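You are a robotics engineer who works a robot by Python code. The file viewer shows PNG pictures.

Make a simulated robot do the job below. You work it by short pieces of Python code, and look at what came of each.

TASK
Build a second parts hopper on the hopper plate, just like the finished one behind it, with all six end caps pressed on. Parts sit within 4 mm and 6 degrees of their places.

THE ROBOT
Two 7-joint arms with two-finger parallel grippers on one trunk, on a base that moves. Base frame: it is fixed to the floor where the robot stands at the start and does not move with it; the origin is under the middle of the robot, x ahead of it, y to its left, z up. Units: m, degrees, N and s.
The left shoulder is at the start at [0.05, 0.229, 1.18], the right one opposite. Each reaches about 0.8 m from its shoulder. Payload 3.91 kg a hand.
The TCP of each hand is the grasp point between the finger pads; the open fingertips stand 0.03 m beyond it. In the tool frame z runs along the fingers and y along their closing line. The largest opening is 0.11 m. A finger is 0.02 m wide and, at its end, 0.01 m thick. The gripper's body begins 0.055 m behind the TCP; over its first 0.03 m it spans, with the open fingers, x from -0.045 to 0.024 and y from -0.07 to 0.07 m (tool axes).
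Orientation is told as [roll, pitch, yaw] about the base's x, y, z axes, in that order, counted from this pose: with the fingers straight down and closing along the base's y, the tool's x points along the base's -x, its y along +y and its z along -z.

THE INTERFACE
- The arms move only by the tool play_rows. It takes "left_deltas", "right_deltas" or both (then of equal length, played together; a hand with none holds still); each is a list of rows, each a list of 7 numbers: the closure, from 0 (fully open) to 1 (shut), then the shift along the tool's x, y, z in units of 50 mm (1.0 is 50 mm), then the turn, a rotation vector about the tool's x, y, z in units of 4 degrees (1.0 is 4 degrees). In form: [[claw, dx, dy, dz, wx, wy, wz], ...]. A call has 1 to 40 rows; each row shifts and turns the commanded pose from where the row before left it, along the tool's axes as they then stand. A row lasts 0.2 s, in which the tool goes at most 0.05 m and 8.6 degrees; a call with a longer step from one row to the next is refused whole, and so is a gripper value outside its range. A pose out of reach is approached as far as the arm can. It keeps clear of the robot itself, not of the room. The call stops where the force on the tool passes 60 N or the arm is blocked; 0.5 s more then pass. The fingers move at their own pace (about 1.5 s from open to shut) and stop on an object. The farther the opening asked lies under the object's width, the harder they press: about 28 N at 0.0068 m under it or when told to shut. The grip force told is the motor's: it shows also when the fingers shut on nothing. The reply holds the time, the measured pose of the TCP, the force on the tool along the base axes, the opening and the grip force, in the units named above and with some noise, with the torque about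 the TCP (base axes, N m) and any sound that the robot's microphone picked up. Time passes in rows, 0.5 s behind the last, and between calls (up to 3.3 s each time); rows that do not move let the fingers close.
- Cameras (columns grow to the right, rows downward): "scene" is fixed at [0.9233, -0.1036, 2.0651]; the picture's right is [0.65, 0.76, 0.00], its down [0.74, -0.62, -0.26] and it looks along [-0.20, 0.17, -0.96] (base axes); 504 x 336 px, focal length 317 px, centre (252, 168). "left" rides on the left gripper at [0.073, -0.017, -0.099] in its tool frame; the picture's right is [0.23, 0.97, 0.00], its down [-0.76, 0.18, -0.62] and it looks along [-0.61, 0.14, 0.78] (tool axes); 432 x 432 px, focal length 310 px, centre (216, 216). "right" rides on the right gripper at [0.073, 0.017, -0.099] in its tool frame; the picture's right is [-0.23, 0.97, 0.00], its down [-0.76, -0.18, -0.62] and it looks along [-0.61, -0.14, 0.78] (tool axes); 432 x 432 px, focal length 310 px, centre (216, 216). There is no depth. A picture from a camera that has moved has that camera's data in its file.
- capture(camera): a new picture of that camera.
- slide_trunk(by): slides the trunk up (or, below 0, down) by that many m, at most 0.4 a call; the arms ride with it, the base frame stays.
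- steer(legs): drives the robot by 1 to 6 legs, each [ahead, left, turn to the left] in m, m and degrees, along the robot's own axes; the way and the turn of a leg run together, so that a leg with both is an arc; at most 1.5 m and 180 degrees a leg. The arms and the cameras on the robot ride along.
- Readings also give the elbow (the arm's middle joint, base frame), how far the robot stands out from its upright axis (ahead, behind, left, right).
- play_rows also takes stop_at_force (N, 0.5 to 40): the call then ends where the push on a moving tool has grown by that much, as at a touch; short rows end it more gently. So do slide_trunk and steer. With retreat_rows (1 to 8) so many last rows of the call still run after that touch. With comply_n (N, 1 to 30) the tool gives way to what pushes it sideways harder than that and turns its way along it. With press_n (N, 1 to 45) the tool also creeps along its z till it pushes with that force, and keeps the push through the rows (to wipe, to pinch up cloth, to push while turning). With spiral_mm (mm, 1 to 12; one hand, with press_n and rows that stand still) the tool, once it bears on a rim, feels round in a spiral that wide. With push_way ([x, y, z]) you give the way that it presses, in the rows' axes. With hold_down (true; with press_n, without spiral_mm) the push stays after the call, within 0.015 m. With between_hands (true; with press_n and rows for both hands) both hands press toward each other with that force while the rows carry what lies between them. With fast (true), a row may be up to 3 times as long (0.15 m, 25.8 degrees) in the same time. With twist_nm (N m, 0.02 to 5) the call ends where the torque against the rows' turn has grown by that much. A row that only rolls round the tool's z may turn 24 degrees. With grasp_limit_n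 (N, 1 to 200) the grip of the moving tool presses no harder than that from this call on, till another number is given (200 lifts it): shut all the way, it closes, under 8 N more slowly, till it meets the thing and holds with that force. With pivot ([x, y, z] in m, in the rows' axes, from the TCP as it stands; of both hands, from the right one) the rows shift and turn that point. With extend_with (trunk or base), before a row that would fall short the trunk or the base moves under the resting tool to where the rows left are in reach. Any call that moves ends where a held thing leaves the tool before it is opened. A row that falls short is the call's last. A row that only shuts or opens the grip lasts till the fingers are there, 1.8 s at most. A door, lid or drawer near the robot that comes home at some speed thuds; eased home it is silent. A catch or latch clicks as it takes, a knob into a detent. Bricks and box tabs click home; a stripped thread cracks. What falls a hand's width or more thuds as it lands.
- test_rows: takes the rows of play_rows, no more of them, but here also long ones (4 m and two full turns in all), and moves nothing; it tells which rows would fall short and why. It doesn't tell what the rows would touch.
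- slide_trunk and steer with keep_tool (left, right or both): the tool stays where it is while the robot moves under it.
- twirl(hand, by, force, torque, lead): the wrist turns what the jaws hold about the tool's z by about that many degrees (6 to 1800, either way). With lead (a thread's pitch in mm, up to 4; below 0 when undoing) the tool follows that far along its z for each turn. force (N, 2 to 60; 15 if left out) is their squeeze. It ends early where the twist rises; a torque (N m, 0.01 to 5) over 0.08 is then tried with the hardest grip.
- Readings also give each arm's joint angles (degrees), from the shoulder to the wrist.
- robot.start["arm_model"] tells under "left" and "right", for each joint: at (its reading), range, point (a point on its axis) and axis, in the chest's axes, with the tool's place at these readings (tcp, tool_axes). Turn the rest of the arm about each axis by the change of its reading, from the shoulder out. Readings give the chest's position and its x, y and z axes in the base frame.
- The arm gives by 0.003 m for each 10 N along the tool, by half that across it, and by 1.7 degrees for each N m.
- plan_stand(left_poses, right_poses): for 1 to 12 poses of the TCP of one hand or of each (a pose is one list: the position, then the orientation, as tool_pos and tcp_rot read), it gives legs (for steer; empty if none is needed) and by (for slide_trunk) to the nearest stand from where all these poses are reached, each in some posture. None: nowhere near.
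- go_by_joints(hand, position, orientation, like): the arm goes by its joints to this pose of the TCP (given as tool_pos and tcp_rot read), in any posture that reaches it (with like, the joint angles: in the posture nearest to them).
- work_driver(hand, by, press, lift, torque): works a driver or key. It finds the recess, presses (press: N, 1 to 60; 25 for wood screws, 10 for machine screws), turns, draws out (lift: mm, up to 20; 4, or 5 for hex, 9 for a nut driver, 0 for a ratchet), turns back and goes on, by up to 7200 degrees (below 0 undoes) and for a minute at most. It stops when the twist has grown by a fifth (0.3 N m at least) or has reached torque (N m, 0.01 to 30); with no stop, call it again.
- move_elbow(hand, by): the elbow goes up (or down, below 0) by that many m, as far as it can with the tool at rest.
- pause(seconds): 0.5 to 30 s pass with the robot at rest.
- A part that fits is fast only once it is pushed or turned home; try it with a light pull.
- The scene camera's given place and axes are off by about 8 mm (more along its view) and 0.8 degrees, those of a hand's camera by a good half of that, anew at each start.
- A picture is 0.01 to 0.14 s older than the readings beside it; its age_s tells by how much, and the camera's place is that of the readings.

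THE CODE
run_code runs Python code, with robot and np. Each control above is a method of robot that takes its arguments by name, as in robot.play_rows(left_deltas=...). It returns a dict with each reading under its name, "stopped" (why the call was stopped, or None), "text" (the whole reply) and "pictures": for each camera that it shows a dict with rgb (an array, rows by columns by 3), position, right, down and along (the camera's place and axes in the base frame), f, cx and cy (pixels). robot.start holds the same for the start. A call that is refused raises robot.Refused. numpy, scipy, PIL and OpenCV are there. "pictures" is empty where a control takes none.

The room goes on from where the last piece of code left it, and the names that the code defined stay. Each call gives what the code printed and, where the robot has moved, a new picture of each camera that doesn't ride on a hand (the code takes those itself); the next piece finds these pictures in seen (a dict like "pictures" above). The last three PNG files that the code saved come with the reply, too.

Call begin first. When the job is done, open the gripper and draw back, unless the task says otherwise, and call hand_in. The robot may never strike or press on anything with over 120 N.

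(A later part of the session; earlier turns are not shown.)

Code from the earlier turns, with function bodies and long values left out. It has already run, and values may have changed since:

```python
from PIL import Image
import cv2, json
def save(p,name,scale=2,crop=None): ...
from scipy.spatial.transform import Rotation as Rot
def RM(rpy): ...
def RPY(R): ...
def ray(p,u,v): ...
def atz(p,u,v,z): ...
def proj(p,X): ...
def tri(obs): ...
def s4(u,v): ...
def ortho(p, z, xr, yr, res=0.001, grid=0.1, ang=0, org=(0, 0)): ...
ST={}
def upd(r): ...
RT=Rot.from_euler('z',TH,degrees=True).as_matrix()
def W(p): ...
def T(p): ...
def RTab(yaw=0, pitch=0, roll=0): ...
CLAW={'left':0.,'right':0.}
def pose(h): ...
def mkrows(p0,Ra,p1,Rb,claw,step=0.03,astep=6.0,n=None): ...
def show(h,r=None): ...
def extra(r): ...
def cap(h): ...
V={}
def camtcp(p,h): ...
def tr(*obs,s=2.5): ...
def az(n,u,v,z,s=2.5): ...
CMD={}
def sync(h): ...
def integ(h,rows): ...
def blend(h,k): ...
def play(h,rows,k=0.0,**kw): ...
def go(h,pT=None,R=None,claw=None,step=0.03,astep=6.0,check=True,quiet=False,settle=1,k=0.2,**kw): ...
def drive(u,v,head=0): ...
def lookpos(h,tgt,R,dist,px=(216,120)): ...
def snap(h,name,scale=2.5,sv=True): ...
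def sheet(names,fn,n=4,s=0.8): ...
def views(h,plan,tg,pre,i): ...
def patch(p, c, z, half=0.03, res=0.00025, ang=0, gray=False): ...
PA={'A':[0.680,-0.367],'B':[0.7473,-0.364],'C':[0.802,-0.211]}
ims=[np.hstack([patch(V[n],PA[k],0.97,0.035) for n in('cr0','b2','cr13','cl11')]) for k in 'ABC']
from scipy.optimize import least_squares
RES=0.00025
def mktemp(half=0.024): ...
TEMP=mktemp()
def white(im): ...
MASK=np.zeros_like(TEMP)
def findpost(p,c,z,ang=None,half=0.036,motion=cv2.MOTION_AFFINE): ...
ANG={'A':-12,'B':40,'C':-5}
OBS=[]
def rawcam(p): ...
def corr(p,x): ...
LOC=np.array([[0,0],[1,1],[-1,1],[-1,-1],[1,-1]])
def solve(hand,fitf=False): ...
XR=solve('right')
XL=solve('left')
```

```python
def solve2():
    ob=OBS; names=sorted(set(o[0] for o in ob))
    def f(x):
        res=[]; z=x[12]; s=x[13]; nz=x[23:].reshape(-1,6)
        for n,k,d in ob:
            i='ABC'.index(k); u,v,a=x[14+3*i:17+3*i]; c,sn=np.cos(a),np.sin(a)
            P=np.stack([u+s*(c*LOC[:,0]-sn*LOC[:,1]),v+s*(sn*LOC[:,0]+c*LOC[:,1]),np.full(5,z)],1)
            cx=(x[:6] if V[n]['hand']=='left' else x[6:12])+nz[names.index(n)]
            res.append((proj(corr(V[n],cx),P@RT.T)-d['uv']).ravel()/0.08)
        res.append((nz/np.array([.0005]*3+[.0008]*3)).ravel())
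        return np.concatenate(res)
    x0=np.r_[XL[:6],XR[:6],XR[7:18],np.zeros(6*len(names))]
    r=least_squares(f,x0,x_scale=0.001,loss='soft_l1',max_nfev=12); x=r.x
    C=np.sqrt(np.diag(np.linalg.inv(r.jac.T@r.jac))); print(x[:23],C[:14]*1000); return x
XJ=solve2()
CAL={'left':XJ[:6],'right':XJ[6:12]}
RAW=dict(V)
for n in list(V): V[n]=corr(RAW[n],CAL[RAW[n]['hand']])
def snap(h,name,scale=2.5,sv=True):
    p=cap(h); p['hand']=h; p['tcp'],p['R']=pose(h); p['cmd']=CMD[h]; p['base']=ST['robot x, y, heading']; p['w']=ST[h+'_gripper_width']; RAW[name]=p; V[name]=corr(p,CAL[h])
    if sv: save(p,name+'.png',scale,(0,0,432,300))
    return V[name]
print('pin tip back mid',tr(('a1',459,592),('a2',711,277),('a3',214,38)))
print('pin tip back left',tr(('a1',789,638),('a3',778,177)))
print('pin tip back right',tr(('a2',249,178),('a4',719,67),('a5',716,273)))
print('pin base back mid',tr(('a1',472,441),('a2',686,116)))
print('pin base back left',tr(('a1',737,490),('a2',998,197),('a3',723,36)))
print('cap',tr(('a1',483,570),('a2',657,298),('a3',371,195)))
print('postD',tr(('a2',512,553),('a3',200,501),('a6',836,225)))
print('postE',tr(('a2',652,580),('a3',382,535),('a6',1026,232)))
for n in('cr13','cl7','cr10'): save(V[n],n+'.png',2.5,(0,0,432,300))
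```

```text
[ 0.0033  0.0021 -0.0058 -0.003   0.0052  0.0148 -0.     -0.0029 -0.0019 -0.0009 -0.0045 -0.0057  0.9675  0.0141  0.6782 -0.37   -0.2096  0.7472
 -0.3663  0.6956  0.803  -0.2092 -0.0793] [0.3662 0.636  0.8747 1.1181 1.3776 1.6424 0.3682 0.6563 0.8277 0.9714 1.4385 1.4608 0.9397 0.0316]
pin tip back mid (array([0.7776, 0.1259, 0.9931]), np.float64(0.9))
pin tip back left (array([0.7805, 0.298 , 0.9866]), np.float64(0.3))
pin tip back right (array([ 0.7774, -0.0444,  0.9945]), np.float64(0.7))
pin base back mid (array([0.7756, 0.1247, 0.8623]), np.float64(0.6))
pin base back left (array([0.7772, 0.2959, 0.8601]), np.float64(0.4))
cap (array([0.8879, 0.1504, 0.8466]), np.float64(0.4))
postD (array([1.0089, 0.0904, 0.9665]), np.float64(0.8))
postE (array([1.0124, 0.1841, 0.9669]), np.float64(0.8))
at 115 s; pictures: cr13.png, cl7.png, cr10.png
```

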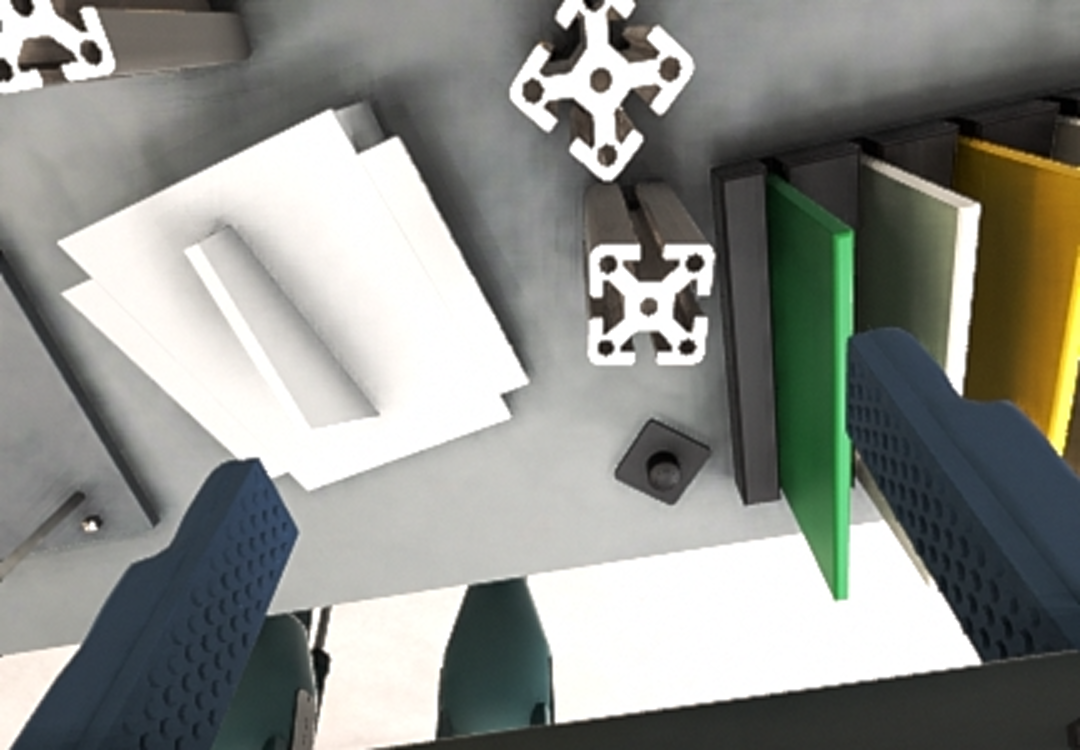

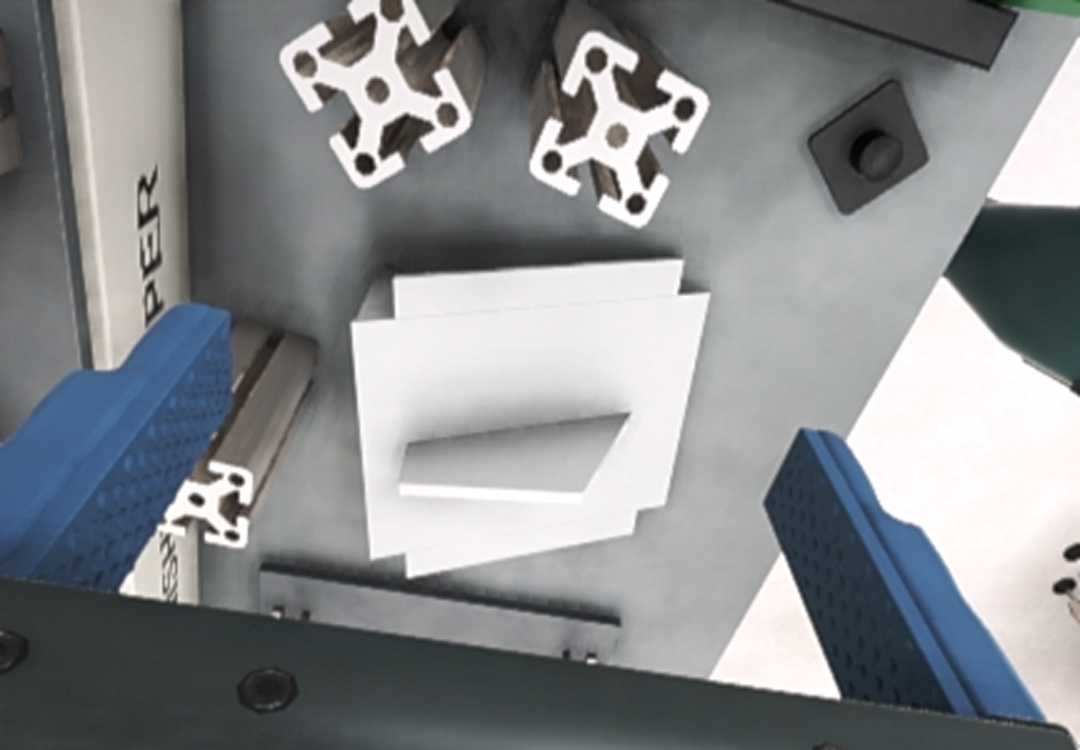

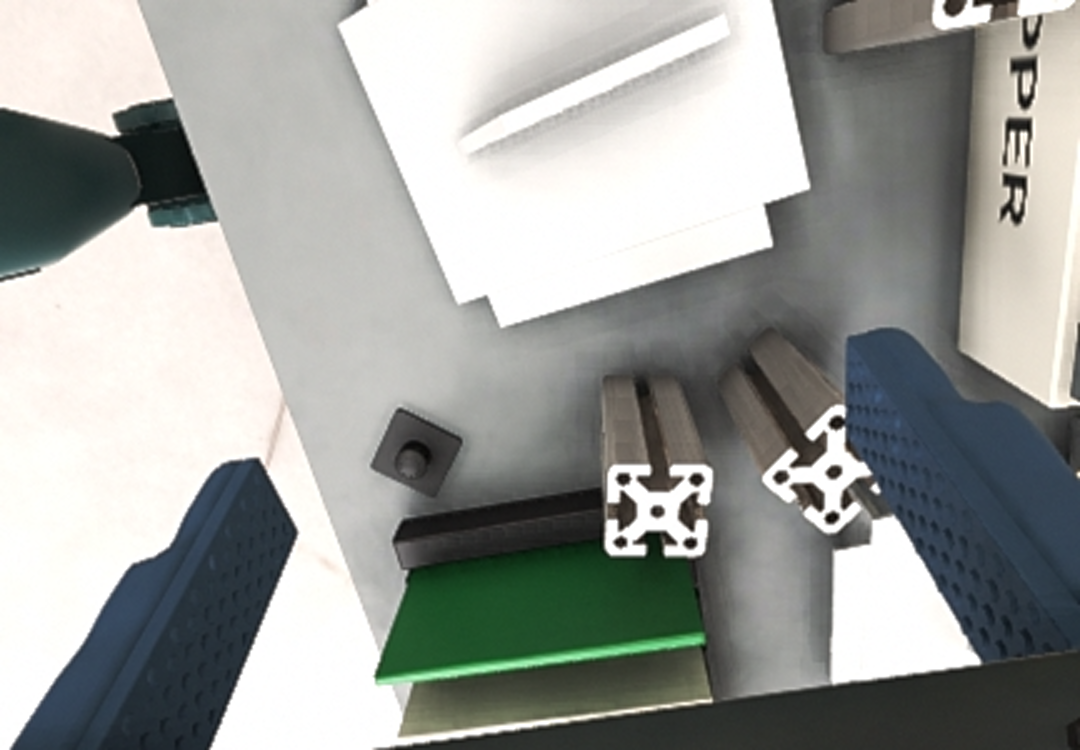

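```python
F1={}
for nm,obs in dict(FL=[('b1',661,116),('cl7',665,503),('cr13',309,490)],FR=[('b1',400,229),('cl7',709,293),('cr13',511,417),('cr10',458,304)],
  BR=[('b1',528,558),('cl7',351,322),('cr13',331,109),('cr10',809,188)],BL=[('b1',767,486),('cl7',370,558),('cr13',58,243)],
  sRF=[('b1',383,281),('cl7',682,259),('cr13',528,381),('cr10',502,327)],sRB=[('b1',486,537),('cl7',393,274),('cr13',399,137),('cr10',772,245)],
  sLB=[('b1',794,438),('cl7',408,577),('cr13',62,293)],sLF=[('b1',713,143),('cl7',634,535),('cr13',276,477),('cr10',339,23)],
  finF=[('b1',577,385),('cl7',583,497),('cr13',305,427),('cr10',464,147)],finB=[('b1',630,520),('cl7',401,488),('cr13',192,248),('cr10',726,24)]).items():
    F1[nm],e=tr(*obs); print(nm,F1[nm],e)
c=np.mean([F1[k] for k in('FL','FR','BL','BR')],0); d=(F1['BL']+F1['BR']-F1['FL']-F1['FR']); a=np.arctan2(d[1],d[0]); print(c,np.degrees(a))
for k,p in F1.items(): print(k,Rot.from_euler('z',-a).apply(p-[c[0],c[1],0]))
print('cap5',tr(('b1',177,98),('cl7',929,155),('cr13',670,505),('cr10',371,462)))
print('post base',tr(('cr10',605,376),('cl7',545,65)))
print('green top near',tr(('b3',814,121),('cr13',840,597),('cr10',376,682)))
print('green top far',tr(('b3',816,503),('cr13',843,233),('cr10',704,639),('b2',327,158)))
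print('green in rack near',tr(('b3',752,96),('cr10',412,571)))
print('plate corner',tr(('b1',893,52),('cr13',154,524),('cl7',620,627)))
```

```text
FL [ 0.5795 -0.1704  0.85  ] 0.3
FR [ 0.5987 -0.295   0.8506] 0.9
BR [ 0.7573 -0.2711  0.912 ] 1.0
BL [ 0.7382 -0.1473  0.9135] 0.7
sRF [ 0.6185 -0.3095  0.8564] 1.2
sRB [ 0.7433 -0.2909  0.9048] 1.1
sLB [ 0.7186 -0.1321  0.906 ] 0.6
sLF [ 0.5922 -0.1607  0.8659] 15.2
finF [ 0.6457 -0.2256  0.9424] 12.7
finB [ 0.7267 -0.2122  0.9379] 2.7
[ 0.6684 -0.221   0.8815] 8.437843882062424
FL [-0.0806  0.0631  0.85  ]
FR [-0.0798 -0.0631  0.8506]
BR [ 0.0805 -0.0626  0.912 ]
BL [0.0798 0.0626 0.9135]
sRF [-0.0624 -0.0803  0.8564]
sRB [ 0.0637 -0.0802  0.9048]
sLB [0.0626 0.0806 0.906 ]
sLF [-0.0666  0.0708  0.8659]
finF [-0.0232 -0.0013  0.9424]
finB [0.0589 0.0001 0.9379]
cap5 (array([ 0.525 , -0.3712,  0.8463]), np.float64(1.6))
post base (array([ 0.6789, -0.3631,  0.7939]), np.float64(13.6))
green top near (array([ 0.5391, -0.4302,  0.9693]), np.float64(1.0))
green top far (array([ 0.6882, -0.4342,  0.9684]), np.float64(2.0))
green in rack near (array([ 0.5374, -0.43  ,  0.8715]), np.float64(0.6))
plate corner (array([ 0.5786, -0.0746,  0.8554]), np.float64(2.2))
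at 115 s; pictures: none, as the robot has not moved
```

```python
go('left',[0.60,-0.25,1.20],RTab(20))
drive(0.28,0.02)
go('right',[0.58,-0.25,1.20],RTab(-30))
i=0
for p,yaw,pit in [([0.52,0.03,1.10],-10,0),([0.52,0.20,1.10],0,0),([0.66,0.05,1.12],-10,0),([0.66,0.22,1.10],0,0),([0.66,0.30,1.12],-55,0),([0.70,0.02,1.12],70,0),([0.70,-0.08,1.14],90,5),([0.66,0.12,1.12],130,0),([0.70,0.15,1.14],180,10),([0.68,0.0,1.14],180,10)]:
    try: go('left',p,RTab(yaw,pit),settle=3,quiet=True)
    except RuntimeError as e: print(p,str(e)[:200]); continue
    snap('left','p%d'%i,sv=False); i+=1
sheet(['p%d'%k for k in range(i)],'sh.png',3,1.0)
```

```text
left T [ 0.5984 -0.2504  1.1998] rpy [ 0.1 -0.1 20.1] F [-0.3  1.1 -0.3] M [0.03 0.   0.03] w 0.1099 g 0.0 | stop: None
robot at [0.279 0.024] 0.4 None [0.408, 0.295, 0.507, 0.593]
right T [ 0.5799 -0.2504  1.1994] rpy [ -0.   -0.3 -29.7] F [-0.5 -0.5 -0.4] M [0. 0. 0.] w 0.11 g 0.1 | stop: None
[0.52, 0.03, 1.1] left hand would fall short: row 8 (row 8: the arm would meet the robot's body; short by 0.004 m and 0.0 degrees; the last pose is in reach with the trunk moved by -0.05 m; with extend_with the robot l
[0.52, 0.2, 1.1] left hand would fall short: row 6 (row 6: joint 4 at its end (1 is at the shoulder); short by 0.024 m and 3.0 degrees; the last pose is in reach with the trunk moved by -0.1 m; with extend_with the ro
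[0.66, 0.3, 1.12] left hand would fall short: row 10 (row 10: joint 6, 7 at its end (1 is at the shoulder); short by 0.009 m and 5.0 degrees; another posture of the arm reaches the last pose; with extend_with the robot
at 138 s; pictures: scene, sh.png
```

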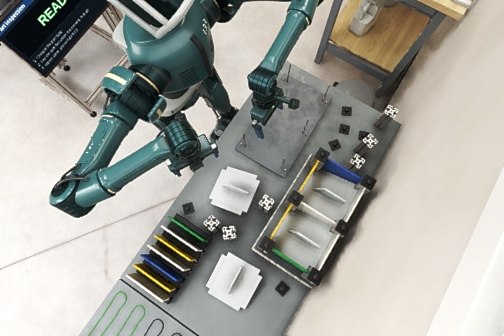

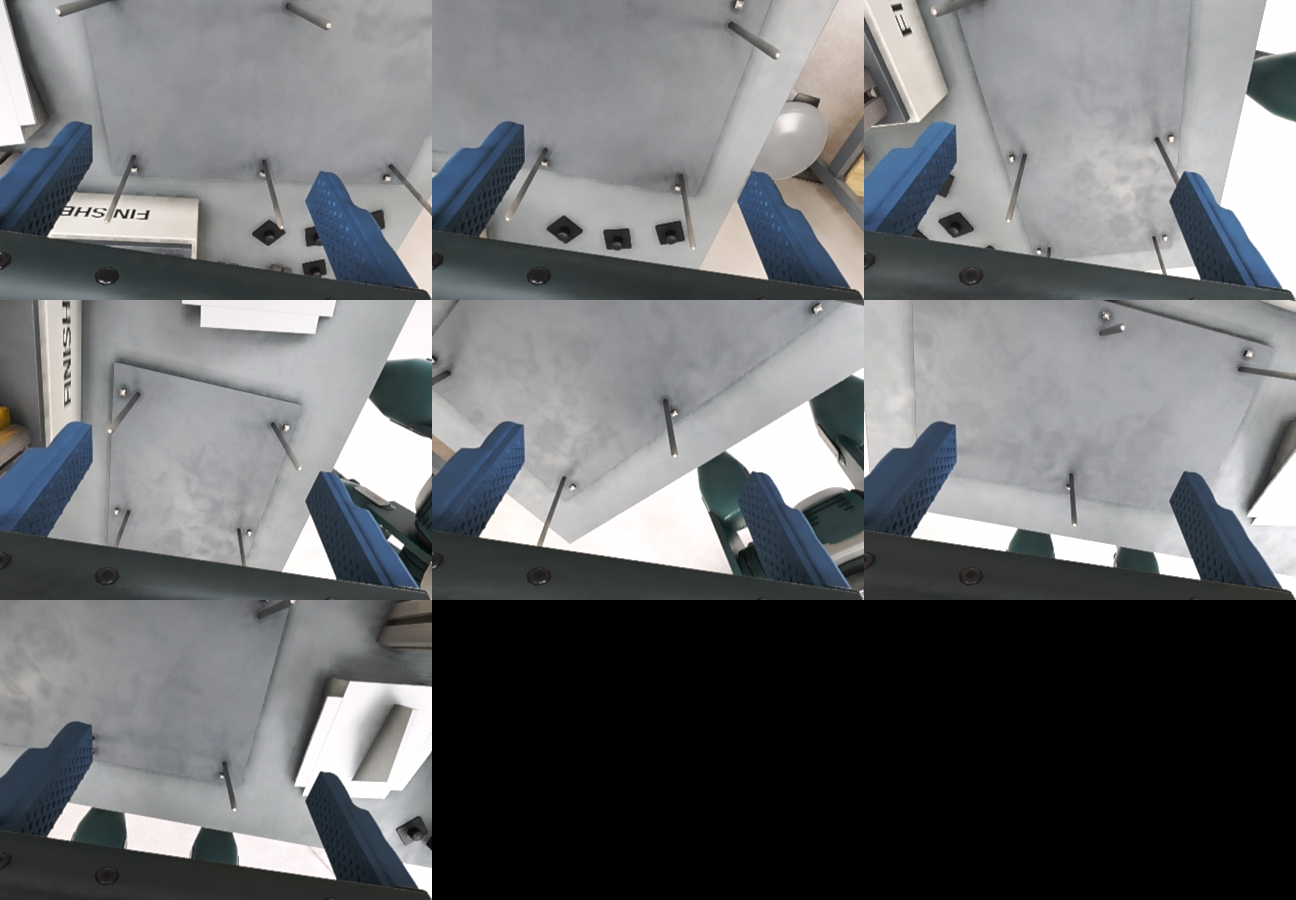

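```python
def grid(x,i,j,z=None):
    a=x[2]; return np.array([x[0]+np.cos(a)*i*x[3]-np.sin(a)*j*x[4], x[1]+np.sin(a)*i*x[3]+np.cos(a)*j*x[4], x[5] if z is None else z])
G=np.array([0.607,-0.046,-0.003,0.17,0.17,0.991])
def blob(p,uv,r=5):
    u,v=np.round(uv).astype(int)
    if not(r+2<u<430-r and r+2<v<270): return None
    im=p['rgb'].astype(np.float32); g=cv2.GaussianBlur(im[...,0],(0,0),0.7); s=g[v-r:v+r+1,u-r:u+r+1]
    if np.median(im[v-r:v+r+1,u-r:u+r+1,2]-im[v-r:v+r+1,u-r:u+r+1,0])>20: return None
    y,x=np.unravel_index(s.argmax(),s.shape); y+=v-r; x+=u-r
    s=g[y-3:y+4,x-3:x+4]; 
    if s.max()-np.median(g[v-r:v+r+1,u-r:u+r+1])<30: return None
    w=np.clip(s-(s.max()+np.median(s))/2,0,None); yy,xx=np.mgrid[-3:4,-3:4]
    return np.array([x+(w*xx).sum()/w.sum(),y+(w*yy).sum()/w.sum()])
TO=[];crops=[]
for n in V:
    for i in(0,1):
        for j in(0,1,2):
            X=W(grid(G,i,j))
            if (X-V[n]['position'])@V[n]['along']<0.05: continue
            b=blob(V[n],proj(V[n],X))
            if b is not None and n[0] in 'ap': TO.append((n,i,j,b))
def f(x): return np.concatenate([proj(V[n],W(grid(x,i,j)))-b for n,i,j,b in TO])
r=least_squares(f,G,loss='cauchy',f_scale=0.7,x_scale=0.001); G=r.x; print(G,np.degrees(G[2]))
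for (n,i,j,b),e in zip(TO,r.fun.reshape(-1,2)):
    print(n,i,j,e.round(1),((T(atz(V[n],*b,G[5]))-grid(G,i,j))*1000).round(1))
    c=cv2.getRectSubPix(V[n]['rgb'],(25,25),tuple(map(float,b))); c=cv2.resize(c,None,fx=7,fy=7,interpolation=cv2.INTER_CUBIC); cv2.circle(c,(87,87),2,(255,0,0),-1); crops.append(c)
while len(crops)%7: crops.append(crops[0]*0)
Image.fromarray(np.vstack([np.hstack(crops[k:k+7]) for k in range(0,len(crops),7)])).save('c.png')
```

```text
[ 0.6078 -0.0454  0.0026  0.1702  0.1704  0.9935] 0.15022053390833445
a1 0 1 [-0.3  0.3] [-0.3  0.2 -0. ]
a1 0 2 [0.3 0.2] [-0.1 -0.4 -0. ]
a1 1 1 [0.3 1.2] [-1.9 -0.6 -0. ]
a2 1 0 [ 5.8 -3. ] [ 4.  -5.3 -0. ]
a2 1 1 [-0.3  0.1] [-0.1  0.3 -0. ]
a3 1 1 [-0.2 -1. ] [ 0.6  0.1 -0. ]
a3 1 2 [ 0.5 -1.2] [ 0.9  0.  -0. ]
a4 1 0 [-2.1 -0.9] [ 0.7  2.1 -0. ]
a5 1 0 [ 0.3 -0.2] [ 0.4 -0.2 -0. ]
p0 0 0 [-0.4 -0.3] [ 0.2  0.2 -0. ]
p0 0 1 [ 0.  -0.7] [ 0.4  0.1 -0. ]
p0 1 1 [0.2 0.2] [-0.3 -0.3 -0. ]
p1 0 2 [-1.1  2. ] [-1.2  0.1 -0. ]
p1 1 1 [-0.1  1.4] [-1.7  0.1 -0. ]
p1 1 2 [-0.2  1. ] [-1.3 -0.3 -0. ]
p2 1 0 [-0.4  0.4] [-0.3 -0.2 -0. ]
p2 1 1 [0.2 0.1] [ 0.1 -0.1 -0. ]
p3 0 0 [-0.5 -0.2] [-0.6  0.1 -0. ]
p3 1 0 [ 0.1 -0.1] [ 0.1  0.1 -0. ]
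p4 0 1 [ 0.7 -0.8] [-0.3  0.9 -0. ]
p4 0 2 [4.9 8.7] [11.1 -5.7 -0. ]
p5 0 1 [-0.8 -0.3] [-0.1 -0.8 -0. ]
p5 1 1 [-2.  -0.6] [-0.1 -1.5 -0. ]
p6 0 0 [-0.9  0. ] [ 0.2 -0.9 -0. ]
at 138 s; pictures: c.png
```

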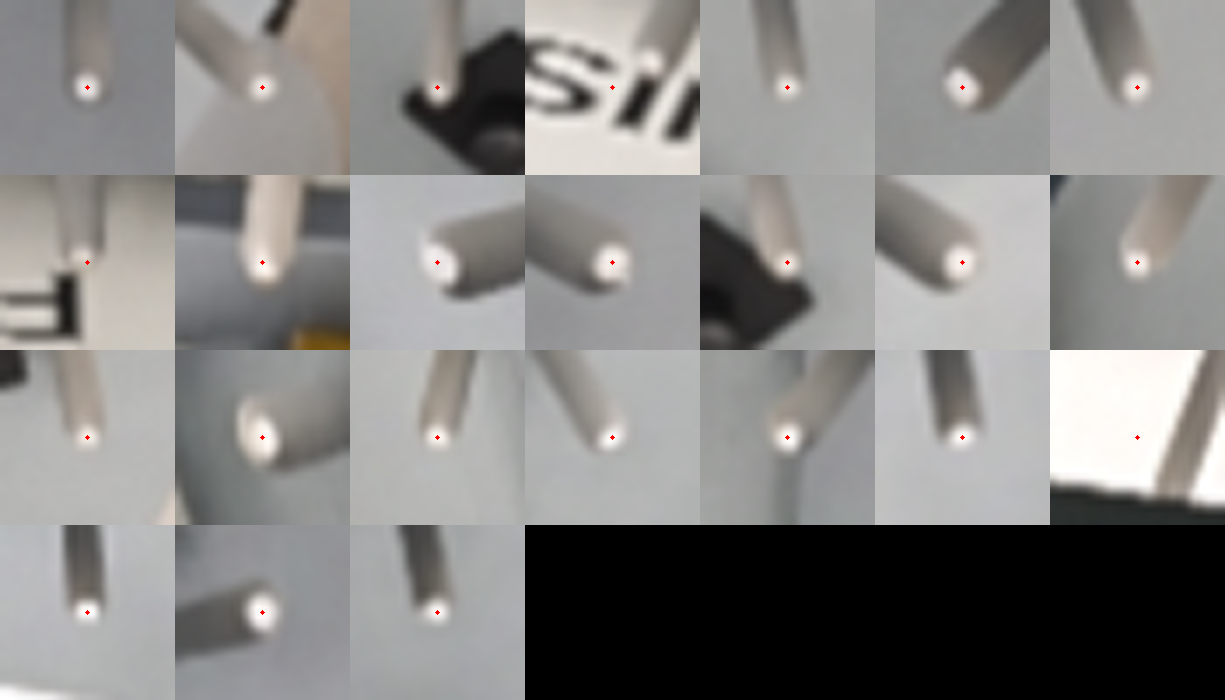

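```python
G=np.array([0.6079,-0.0450,0.002,0.170,0.170,0.9935])
def cw(w): return float(np.clip(1-w/0.11,0,1))
def grip(h,w=None,**kw):
    CLAW[h]=1.0 if w is None else cw(w)
    r=play(h,[[CLAW[h],0,0,0,0,0,0]]*3,**kw); show(h); return r
go('left',[0.62,0.30,1.20],RTab(90))
POST={'A':(0.6782,-0.3700,-12.0),'B':(0.7472,-0.3663,39.85),'C':(0.8030,-0.2092,-4.5)}
ZT=0.9675
u,v,a=POST['A']
go('right',[u,v,1.06],RTab(a),claw=cw(0.058),settle=3)
q=snap('right','g0'); d=findpost(q,[u,v],ZT,a); print(d['cc'],d['P'][0],d['yaw'])
go('right',[u,v,1.01],RTab(a),settle=3,k=0.4)
q=snap('right','g1'); d=findpost(q,[u,v],ZT,a); print(d['cc'],d['P'][0],d['yaw'])
```

```text
left T [0.6214 0.2992 1.2001] rpy [ 0.   0.1 89.8] F [-0.3 -0.   0.5] M [-0.03  0.04  0.02] w 0.1099 g 0.1 | stop: None
right T [ 0.6755 -0.37    1.059 ] rpy [  0.1   0.1 -12. ] F [ 0.5  0.5 -0.3] M [-0.02  0.01  0.01] w 0.0585 g 0.1 | stop: None
0.9448833956734716 [ 0.6786 -0.3697  0.9675] -12.060617
right T [ 0.6771 -0.3696  1.0096] rpy [  0.1   0.1 -12. ] F [ 0.6 -0.3  0.5] M [ 0.02 -0.01 -0.02] w 0.0585 g 0.1 | stop: None
0.9420139905441872 [ 0.6776 -0.369   0.9675] -12.049952
at 145 s; pictures: scene, g0.png, g1.png
```

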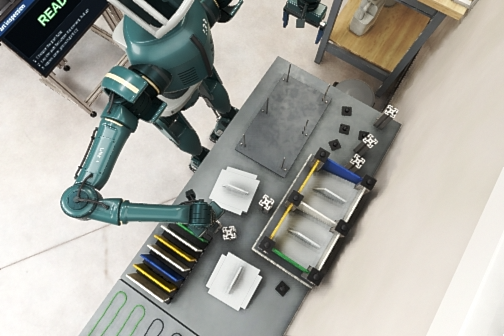

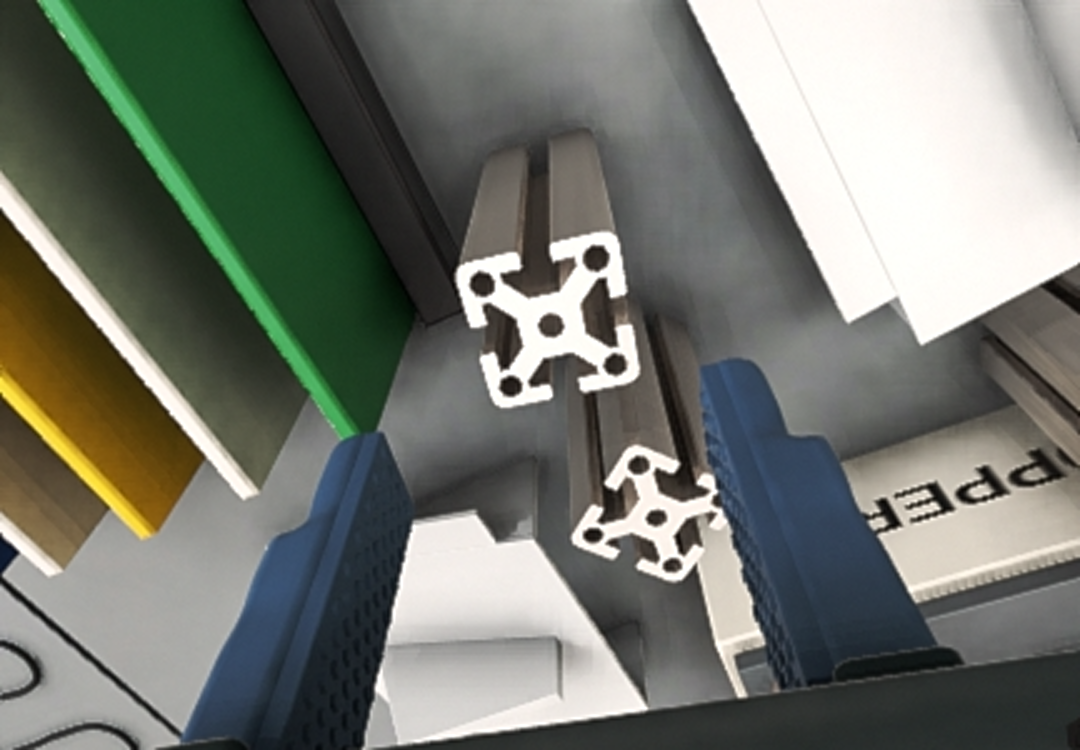

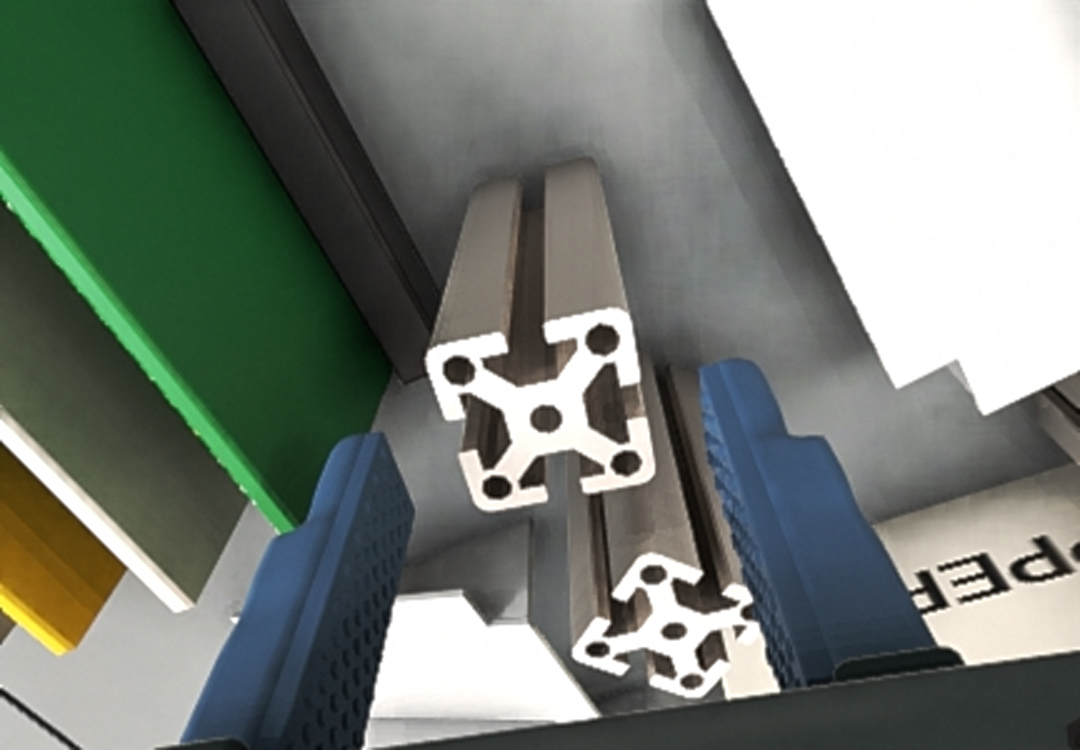

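```python
MOUNT={}
for h in('left','right'):
    ps=[p for n,p in RAW.items() if p['hand']==h and n[0] in 'cpg']
    o=np.array([p['R'].T@(p['position']-p['tcp']) for p in ps]); Rm=Rot.from_matrix([p['R'].T@rawcam(p)[1] for p in ps]).mean().as_matrix()
    print(h,o.mean(0),o.std(0),len(ps))
    MOUNT[h]=corr(dict(position=o.mean(0),right=Rm[:,0],down=Rm[:,1],along=Rm[:,2],f=310.,cx=216.,cy=216.),CAL[h]); print(MOUNT[h])
def camat(p,pos,R):
    m=MOUNT[p['hand']]; q=dict(p); q['position']=pos+R@m['position']
    for k in('right','down','along'): q[k]=R@m[k]
    return q
u,v,a=POST['A']
go('right',[u,v,ZT-0.02],claw=cw(0.054),step=0.01,stop_at_force=6,settle=2)
snap('right','g0')
grip('right')
snap('right','g1')
```

```text
left [ 0.0734 -0.0173 -0.0992] [0.0007 0.0007 0.0007] 24
{'position': array([ 0.076 , -0.0145, -0.1051]), 'right': array([ 0.2194,  0.9755, -0.0131]), 'down': array([-0.763 ,  0.1632, -0.6255]), 'along': array([-0.608 ,  0.1473,  0.7801]), 'f': 310.0, 'cx': 216.0, 'cy': 216.0}
right [ 0.0731  0.017  -0.0978] [0.001  0.0009 0.0009] 20
{'position': array([ 0.0764,  0.0178, -0.0974]), 'right': array([-0.2258,  0.9742,  0.0073]), 'down': array([-0.7627, -0.1721, -0.6235]), 'along': array([-0.6061, -0.1463,  0.7818]), 'f': 310.0, 'cx': 216.0, 'cy': 216.0}
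right T [ 0.6772 -0.3699  0.9474] rpy [  0.1   0.1 -12. ] F [-0.1  1.2 -0.7] M [ 0.01  0.01 -0.01] w 0.0535 g 0.1 | stop: None
right T [ 0.6773 -0.37    0.9474] rpy [ -0.    0.1 -12. ] F [-0.6  1.2  0.9] M [-0.01 -0.02 -0.01] w 0.0397 g 28.6 | stop: None
at 149 s; pictures: scene, g0.png, g1.png
```

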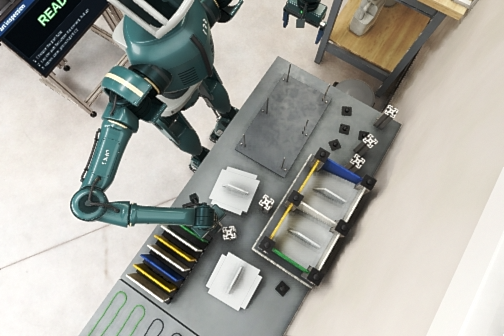

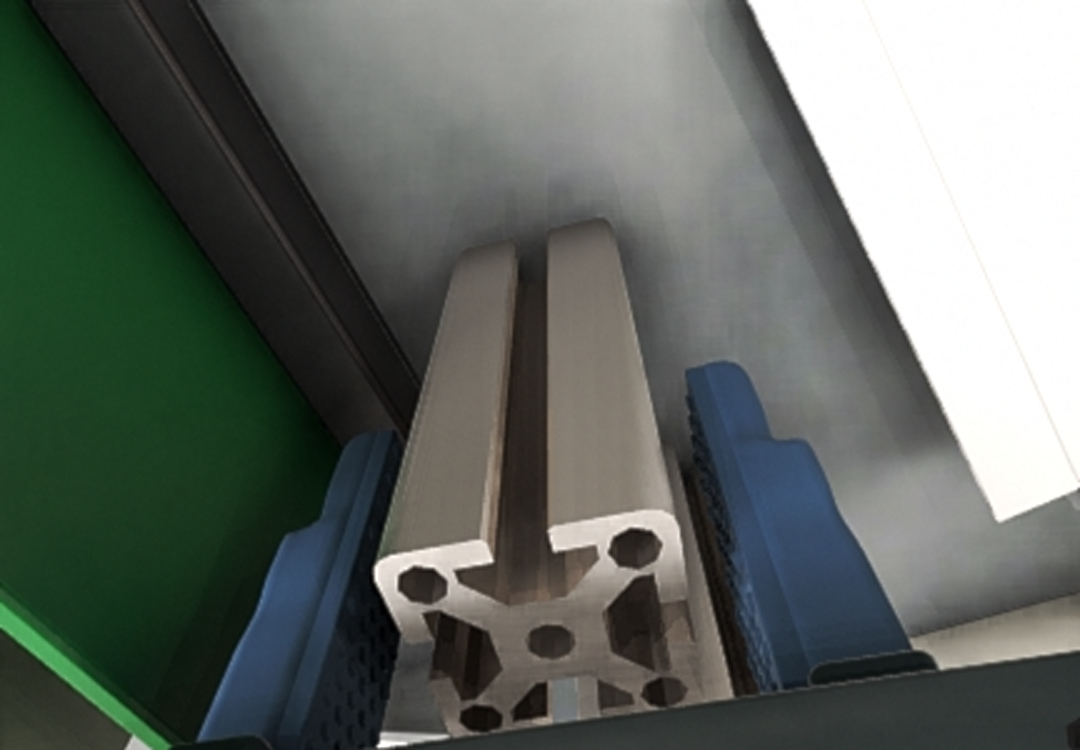

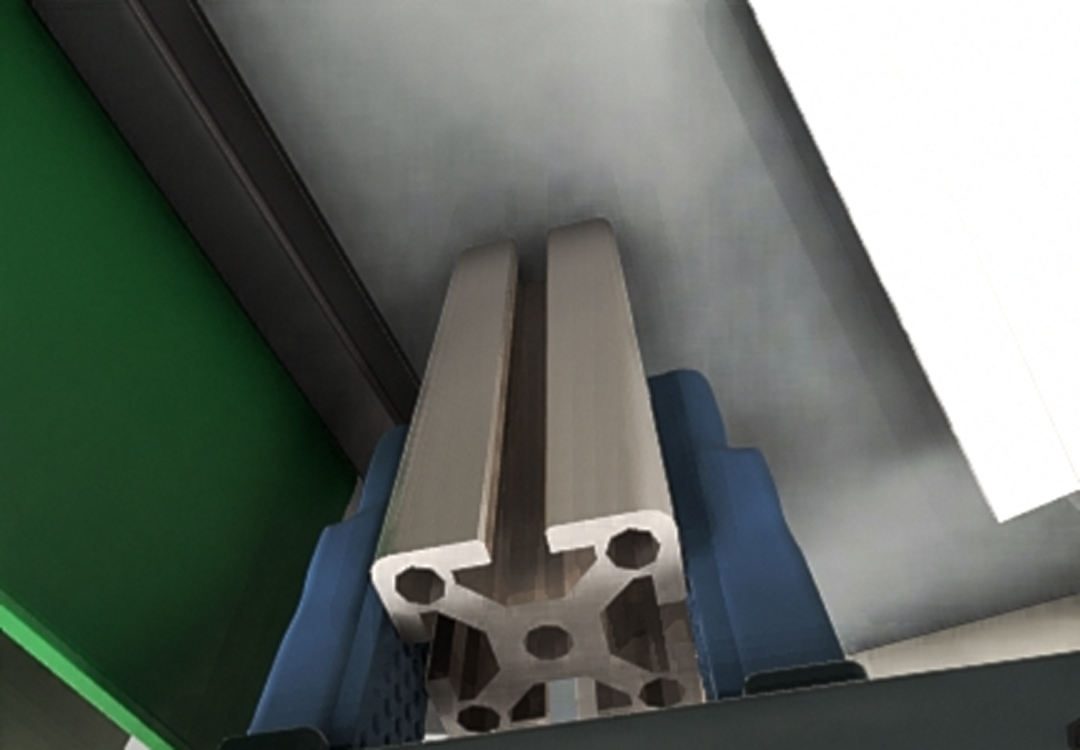

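```python
def tz(h,u,v,z,s=2.5): return atz(MOUNT[h],(u+.5)/s-.5,(v+.5)/s-.5,z)
for z in(-0.018,-0.020,-0.022):
    P=np.array([tz('right',*x,z) for x in[(548,641),(420,584),(632,549),(478,717),(660,692)]]); print(z,P[0],np.linalg.norm(P[1]-P[2]),np.linalg.norm(P[3]-P[1]),P[2]-P[1])
print(tz('right',514,240,0.100),tz('right',549,229,0.100))
go('right',[u,v,0.98],step=0.01)
go('right',[u,v,1.125],step=0.02,settle=3)
print(upd(robot.pause(seconds=1))['right_mean force'])
snap('right','g2')
```

```text
-0.018 [-0.0037 -0.0003 -0.018 ] 0.02934631789706425 0.02923439578817134 [-0.0003  0.0293  0.    ]
-0.02 [-0.0017  0.0002 -0.02  ] 0.028607445876393647 0.028498341705854906 [-0.0003  0.0286  0.    ]
-0.022 [ 0.0004  0.0006 -0.022 ] 0.027868573855723056 0.027762287623538478 [-0.0002  0.0279  0.    ]
[ 0.0181 -0.0041  0.1   ] [0.0187 0.005  0.1   ]
right T [ 0.6781 -0.3688  0.9799] rpy [  0.1   0.1 -12. ] F [-0.3  0.6 -1.8] M [-0.01 -0.01  0.02] w 0.0397 g 28.0 | stop: None
right T [ 0.6772 -0.3722  1.1234] rpy [  0.1   0.1 -12. ] F [-0.1  0.7 -1.7] M [0.02 0.   0.01] w 0.0397 g 27.8 | stop: None
[0.18, 0.06, -1.85]
at 154 s; pictures: scene, g2.png
```

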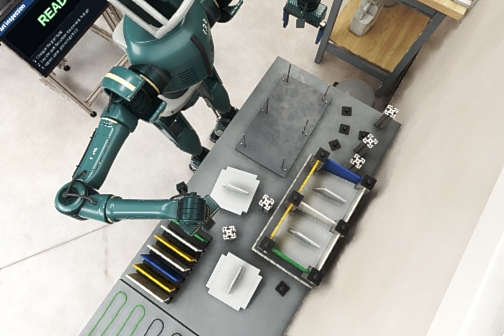

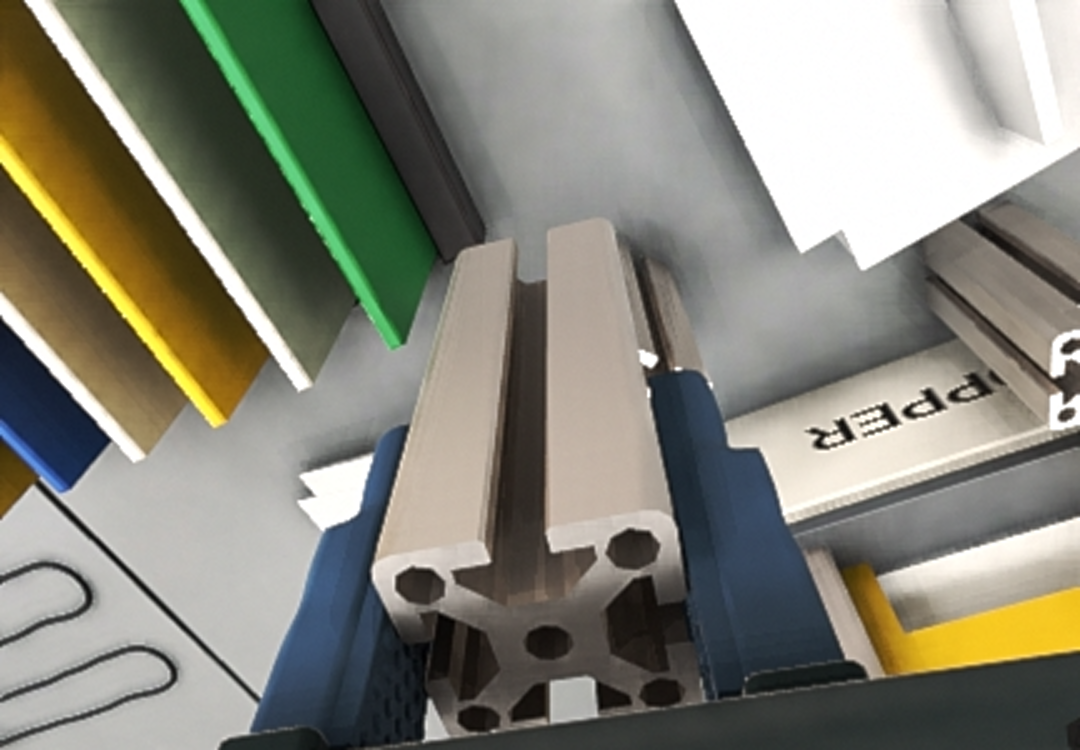

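```python
def est(h):
    # best guess of the true TCP: mean of the reading and the camera's own reading
    p=cap(h); p['hand']=h; m0={'left':np.array([0.0734,-0.0173,-0.0992]),'right':np.array([0.0731,0.017,-0.0978])}[h]
    pm,Rm=pose(h); return T((pm+p['position']-Rm@m0)/2)
PIN={(i,j):grid(G,i,j)[:2] for i in(0,1) for j in(0,1,2)}
go('right',[0.72,-0.10,1.13],RTab(0),step=0.025)
u,v=PIN[1,1]
go('right',[u-0.001,v,1.13],RTab(0.1),step=0.025,settle=3); print(est('right'))
go('right',[u-0.001,v,1.100],step=0.01,settle=3,stop_at_force=4); print(est('right'))
snap('right','g0')
R=RTab(-40,-35); p=lookpos('left',[u,v,1.0],R,0.30,(216,130)); print(p)
```

```text
right T [ 0.7175 -0.0993  1.1292] rpy [ 0.  -0.2  0.1] F [ 0.1  0.4 -1.1] M [ 0.   -0.02  0.01] w 0.0397 g 27.2 | stop: None
right T [0.7766 0.1272 1.1279] rpy [-0.2 -0.1 -0. ] F [-0.3  0.1 -1.8] M [ 0.04  0.03 -0.01] w 0.0397 g 28.2 | stop: None
[0.7763 0.1266 1.1286]
right T [0.7769 0.1248 1.0984] rpy [-0.2 -0.1 -0. ] F [ 0.2 -0.6 -1.8] M [-0.01  0.01 -0.02] w 0.0397 g 27.5 | stop: None
[0.7766 0.1246 1.0987]
[0.6675 0.205  1.1213]
at 162 s; pictures: scene, g0.png
```

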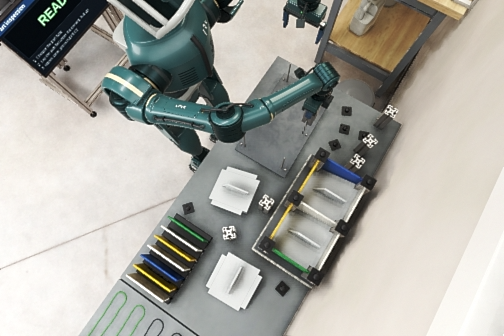

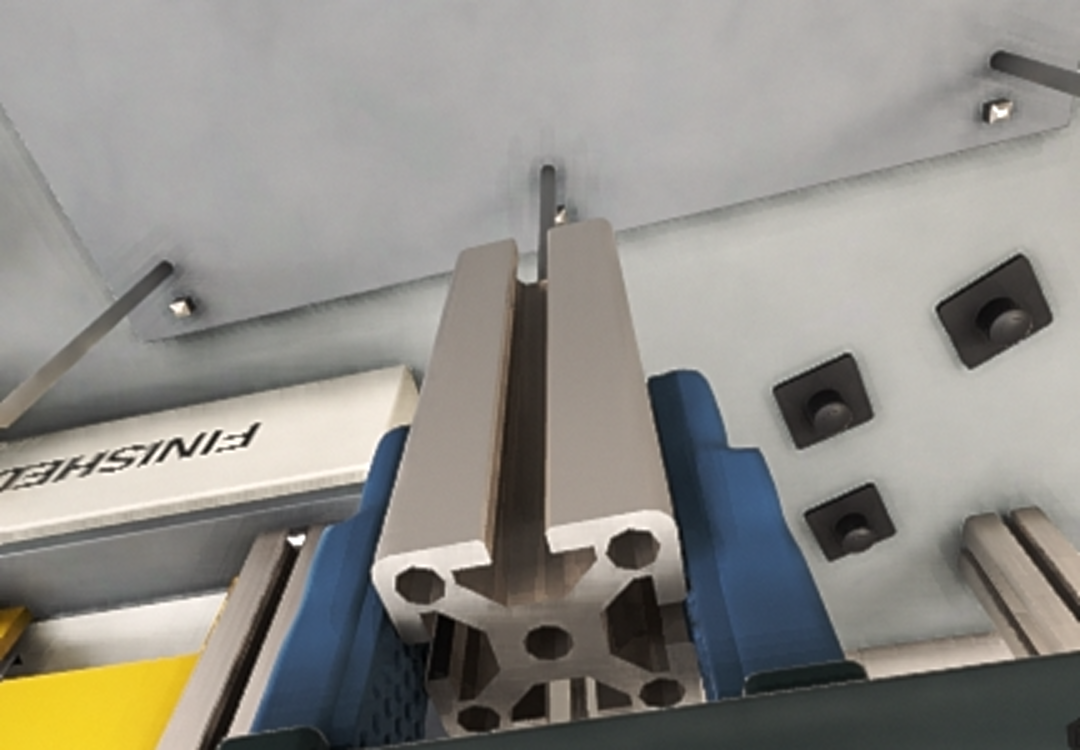

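```python
go('right',[u-0.001,v,1.080],step=0.002,settle=2,stop_at_force=5,k=0); print(est('right'))
print(ST['text'][-600:])
snap('right','g0')
```

```text
right T [0.7768 0.1249 1.0803] rpy [-0.1  0.3  0.1] F [-2.7 -1.3 -0.7] M [-0.    0.19  0.  ] w 0.0397 g 27.8 | stop: None
[0.7772 0.1253 1.0799]
4]
right_contact_force: [-2.2, -2.0, -0.7]
right_mean force: [-2.22, -0.79, -0.95]
right_wrist_torque: [-0.06, 0.18, 0.0]
right_gripper_width: 0.0397
right_finger_force: 27.8
right_joint angles: [101.3, -9.2, -102.8, 56.3, -72.4, 84.6, -116.3]
right_elbow: [0.6397, 0.0606, 1.2935]
right joints allow a turn about the tool's z of: [300.0, -50.0]
trunk travel left (down, up): [-0.459, 0.044]
robot x, y, heading: [0.2589, 0.106, 17.7]
stands out: [0.545, 0.295, 0.569, 0.295]
chest position: [0.2586, 0.1062, 1.2379]
chest axes: [[0.9532, 0.3024, 0.0002], [-0.3024, 0.9532, 0.0], [-0.0002, 0.0, 1.0]]
at 164 s; pictures: scene, g0.png
```

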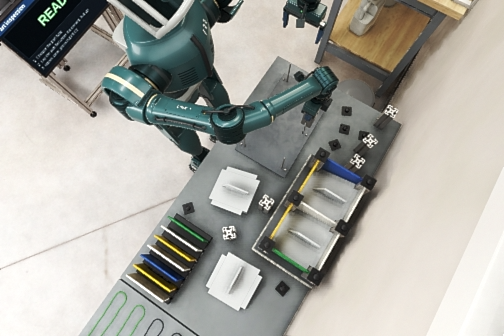

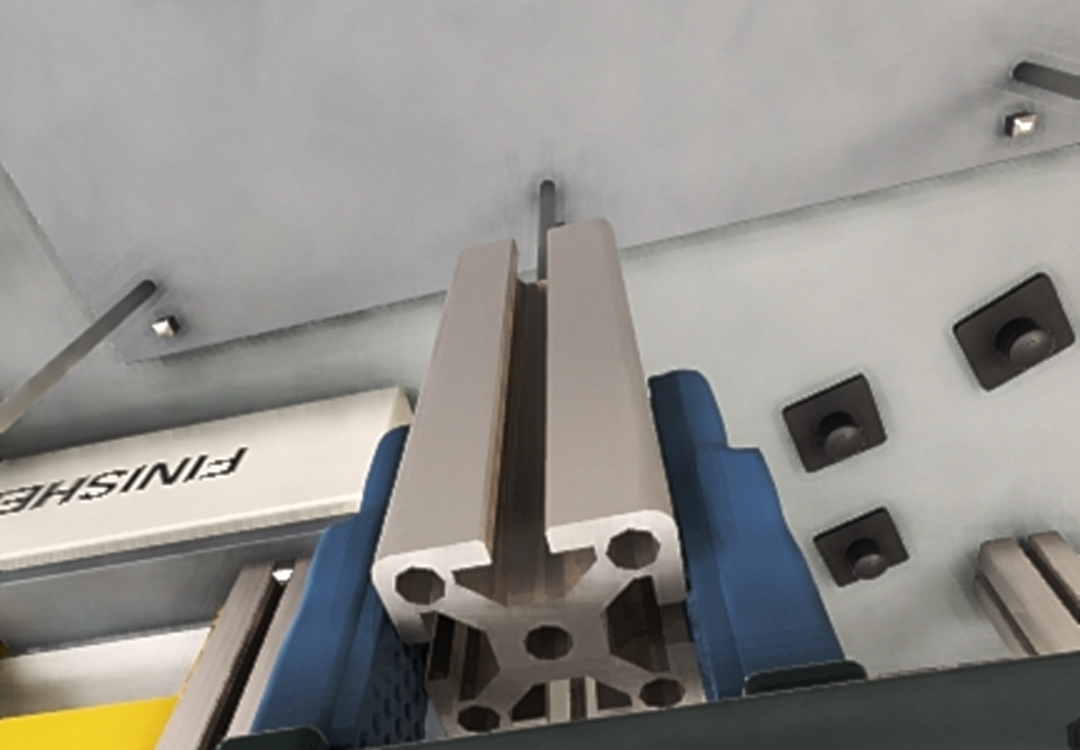

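```python
def meanF(h):
    return T(ST[h+'_mean force'])
def slide(h,zend,seg=0.015,fs=8,gain=0.00018,dead=0.5,verbose=True,step=0.004):
    for it in range(40):
        F=meanF(h); p=T(CMD[h][0])
        if p[2]<=zend+1e-4: break
        d=np.clip(np.sign(F[:2])*np.maximum(np.abs(F[:2])-dead,0)*gain,-0.001,0.001)
        tgt=[p[0]+d[0],p[1]+d[1],max(zend,p[2]-seg)]
        r=go(h,tgt,step=step,settle=3,stop_at_force=fs,k=0,quiet=True,check=False)
        if r['stopped']: upd(robot.pause(seconds=0.6))
        if verbose: print(T(pose(h)[0]),'F',meanF(h).round(1),'M',T(ST[h+'_wrist_torque']).round(2))
        if r['stopped']: return False
    return True
slide('right',0.95)
snap('right','g0')
```

```text
[0.777  0.1258 1.0649] F [-1.6 -0.3 -1.2] M [ 0.01  0.1  -0.02]
[0.7761 0.1262 1.0493] F [-2.  -0.4 -1.2] M [-0.06  0.19  0.02]
[0.7775 0.1244 1.0358] F [-0.3 -0.1 -1.9] M [ 0.01  0.07 -0.04]
[0.7775 0.1246 1.0192] F [-0.1 -0.1 -2. ] M [0.   0.04 0.01]
[0.7766 0.1246 1.0046] F [-0.1  0.  -1.8] M [-0.02 -0.03  0.01]
[0.7762 0.1246 0.9896] F [ 0.1  0.3 -1.8] M [ 0.02 -0.01 -0.01]
[0.7775 0.1255 0.9742] F [-0.1 -0.  -2. ] M [-0.02  0.03  0.01]
[0.7771 0.1259 0.9599] F [-0.  -0.4 -1.8] M [-0.01  0.03  0.  ]
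   ! stopped in row 3 (right hand) : the force on the tool changed by as much as was asked; the commanded pose now lies on the row's line, as far along as the tool got
STOPPED stopped in row 3 (right hand): the force on the tool changed by as much as was asked; the commanded pose now lies on the row's line, as far along as the tool got
[0.7765 0.1265 0.9594] F [-0.1  0.2  0.3] M [0.07 0.05 0.  ]
at 179 s; pictures: scene, g0.png
```

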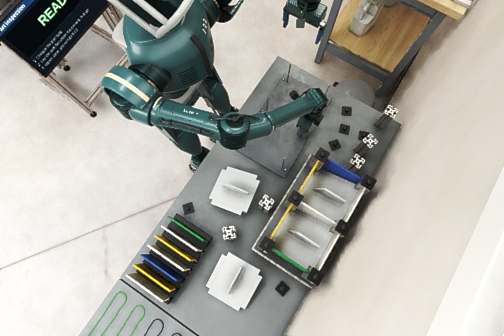

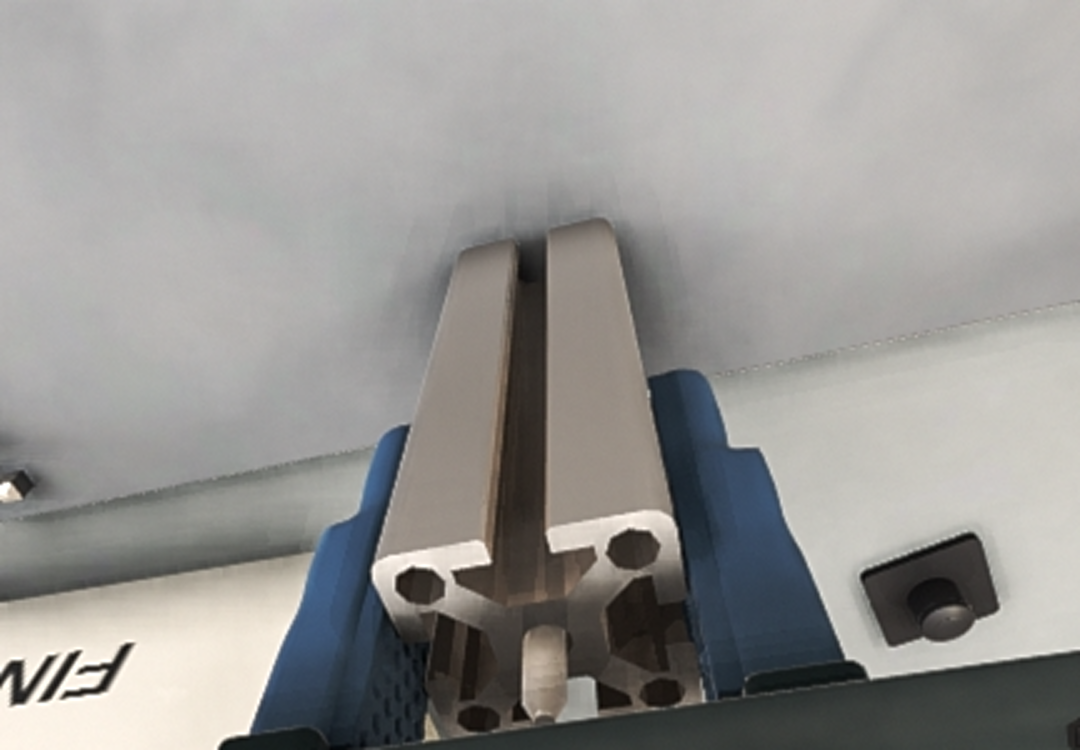

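```python
def zoom(n,X,half=20,s=10):
    uv=proj(V[n],W(X)); c=np.round(uv).astype(int)
    im=cv2.getRectSubPix(V[n]['rgb'],(2*half+1,2*half+1),(float(c[0]),float(c[1])))
    return cv2.resize(im,None,fx=s,fy=s,interpolation=cv2.INTER_CUBIC),c
def wire(n,segs,X,half=20,s=10):
    im,c=zoom(n,X,half,s)
    for a,b,col in segs:
        q=(proj(V[n],np.array([W(a),W(b)]))-c+half+.5)*s-.5
        cv2.line(im,tuple(np.round(q[0]).astype(int)),tuple(np.round(q[1]).astype(int)),col,1)
    return im
ims=[]
for n,X in[('p3',[0.578,-0.075,0.858]),('p3',[0.808,-0.075,0.858]),('b1',[0.578,-0.075,0.858]),('cr13',[0.578,-0.075,0.858]),('p6',[0.578,-0.075,0.858]),('a1',[0.577,0.325,0.858])]:
    X=np.array(X); ims.append(wire(n,[(X,X+[0,0,-0.012],(255,0,0))],X))
Image.fromarray(np.vstack([np.hstack(ims[:3]),np.hstack(ims[3:])])).save('c.png')
```

```text
at 179 s; pictures: c.png
```

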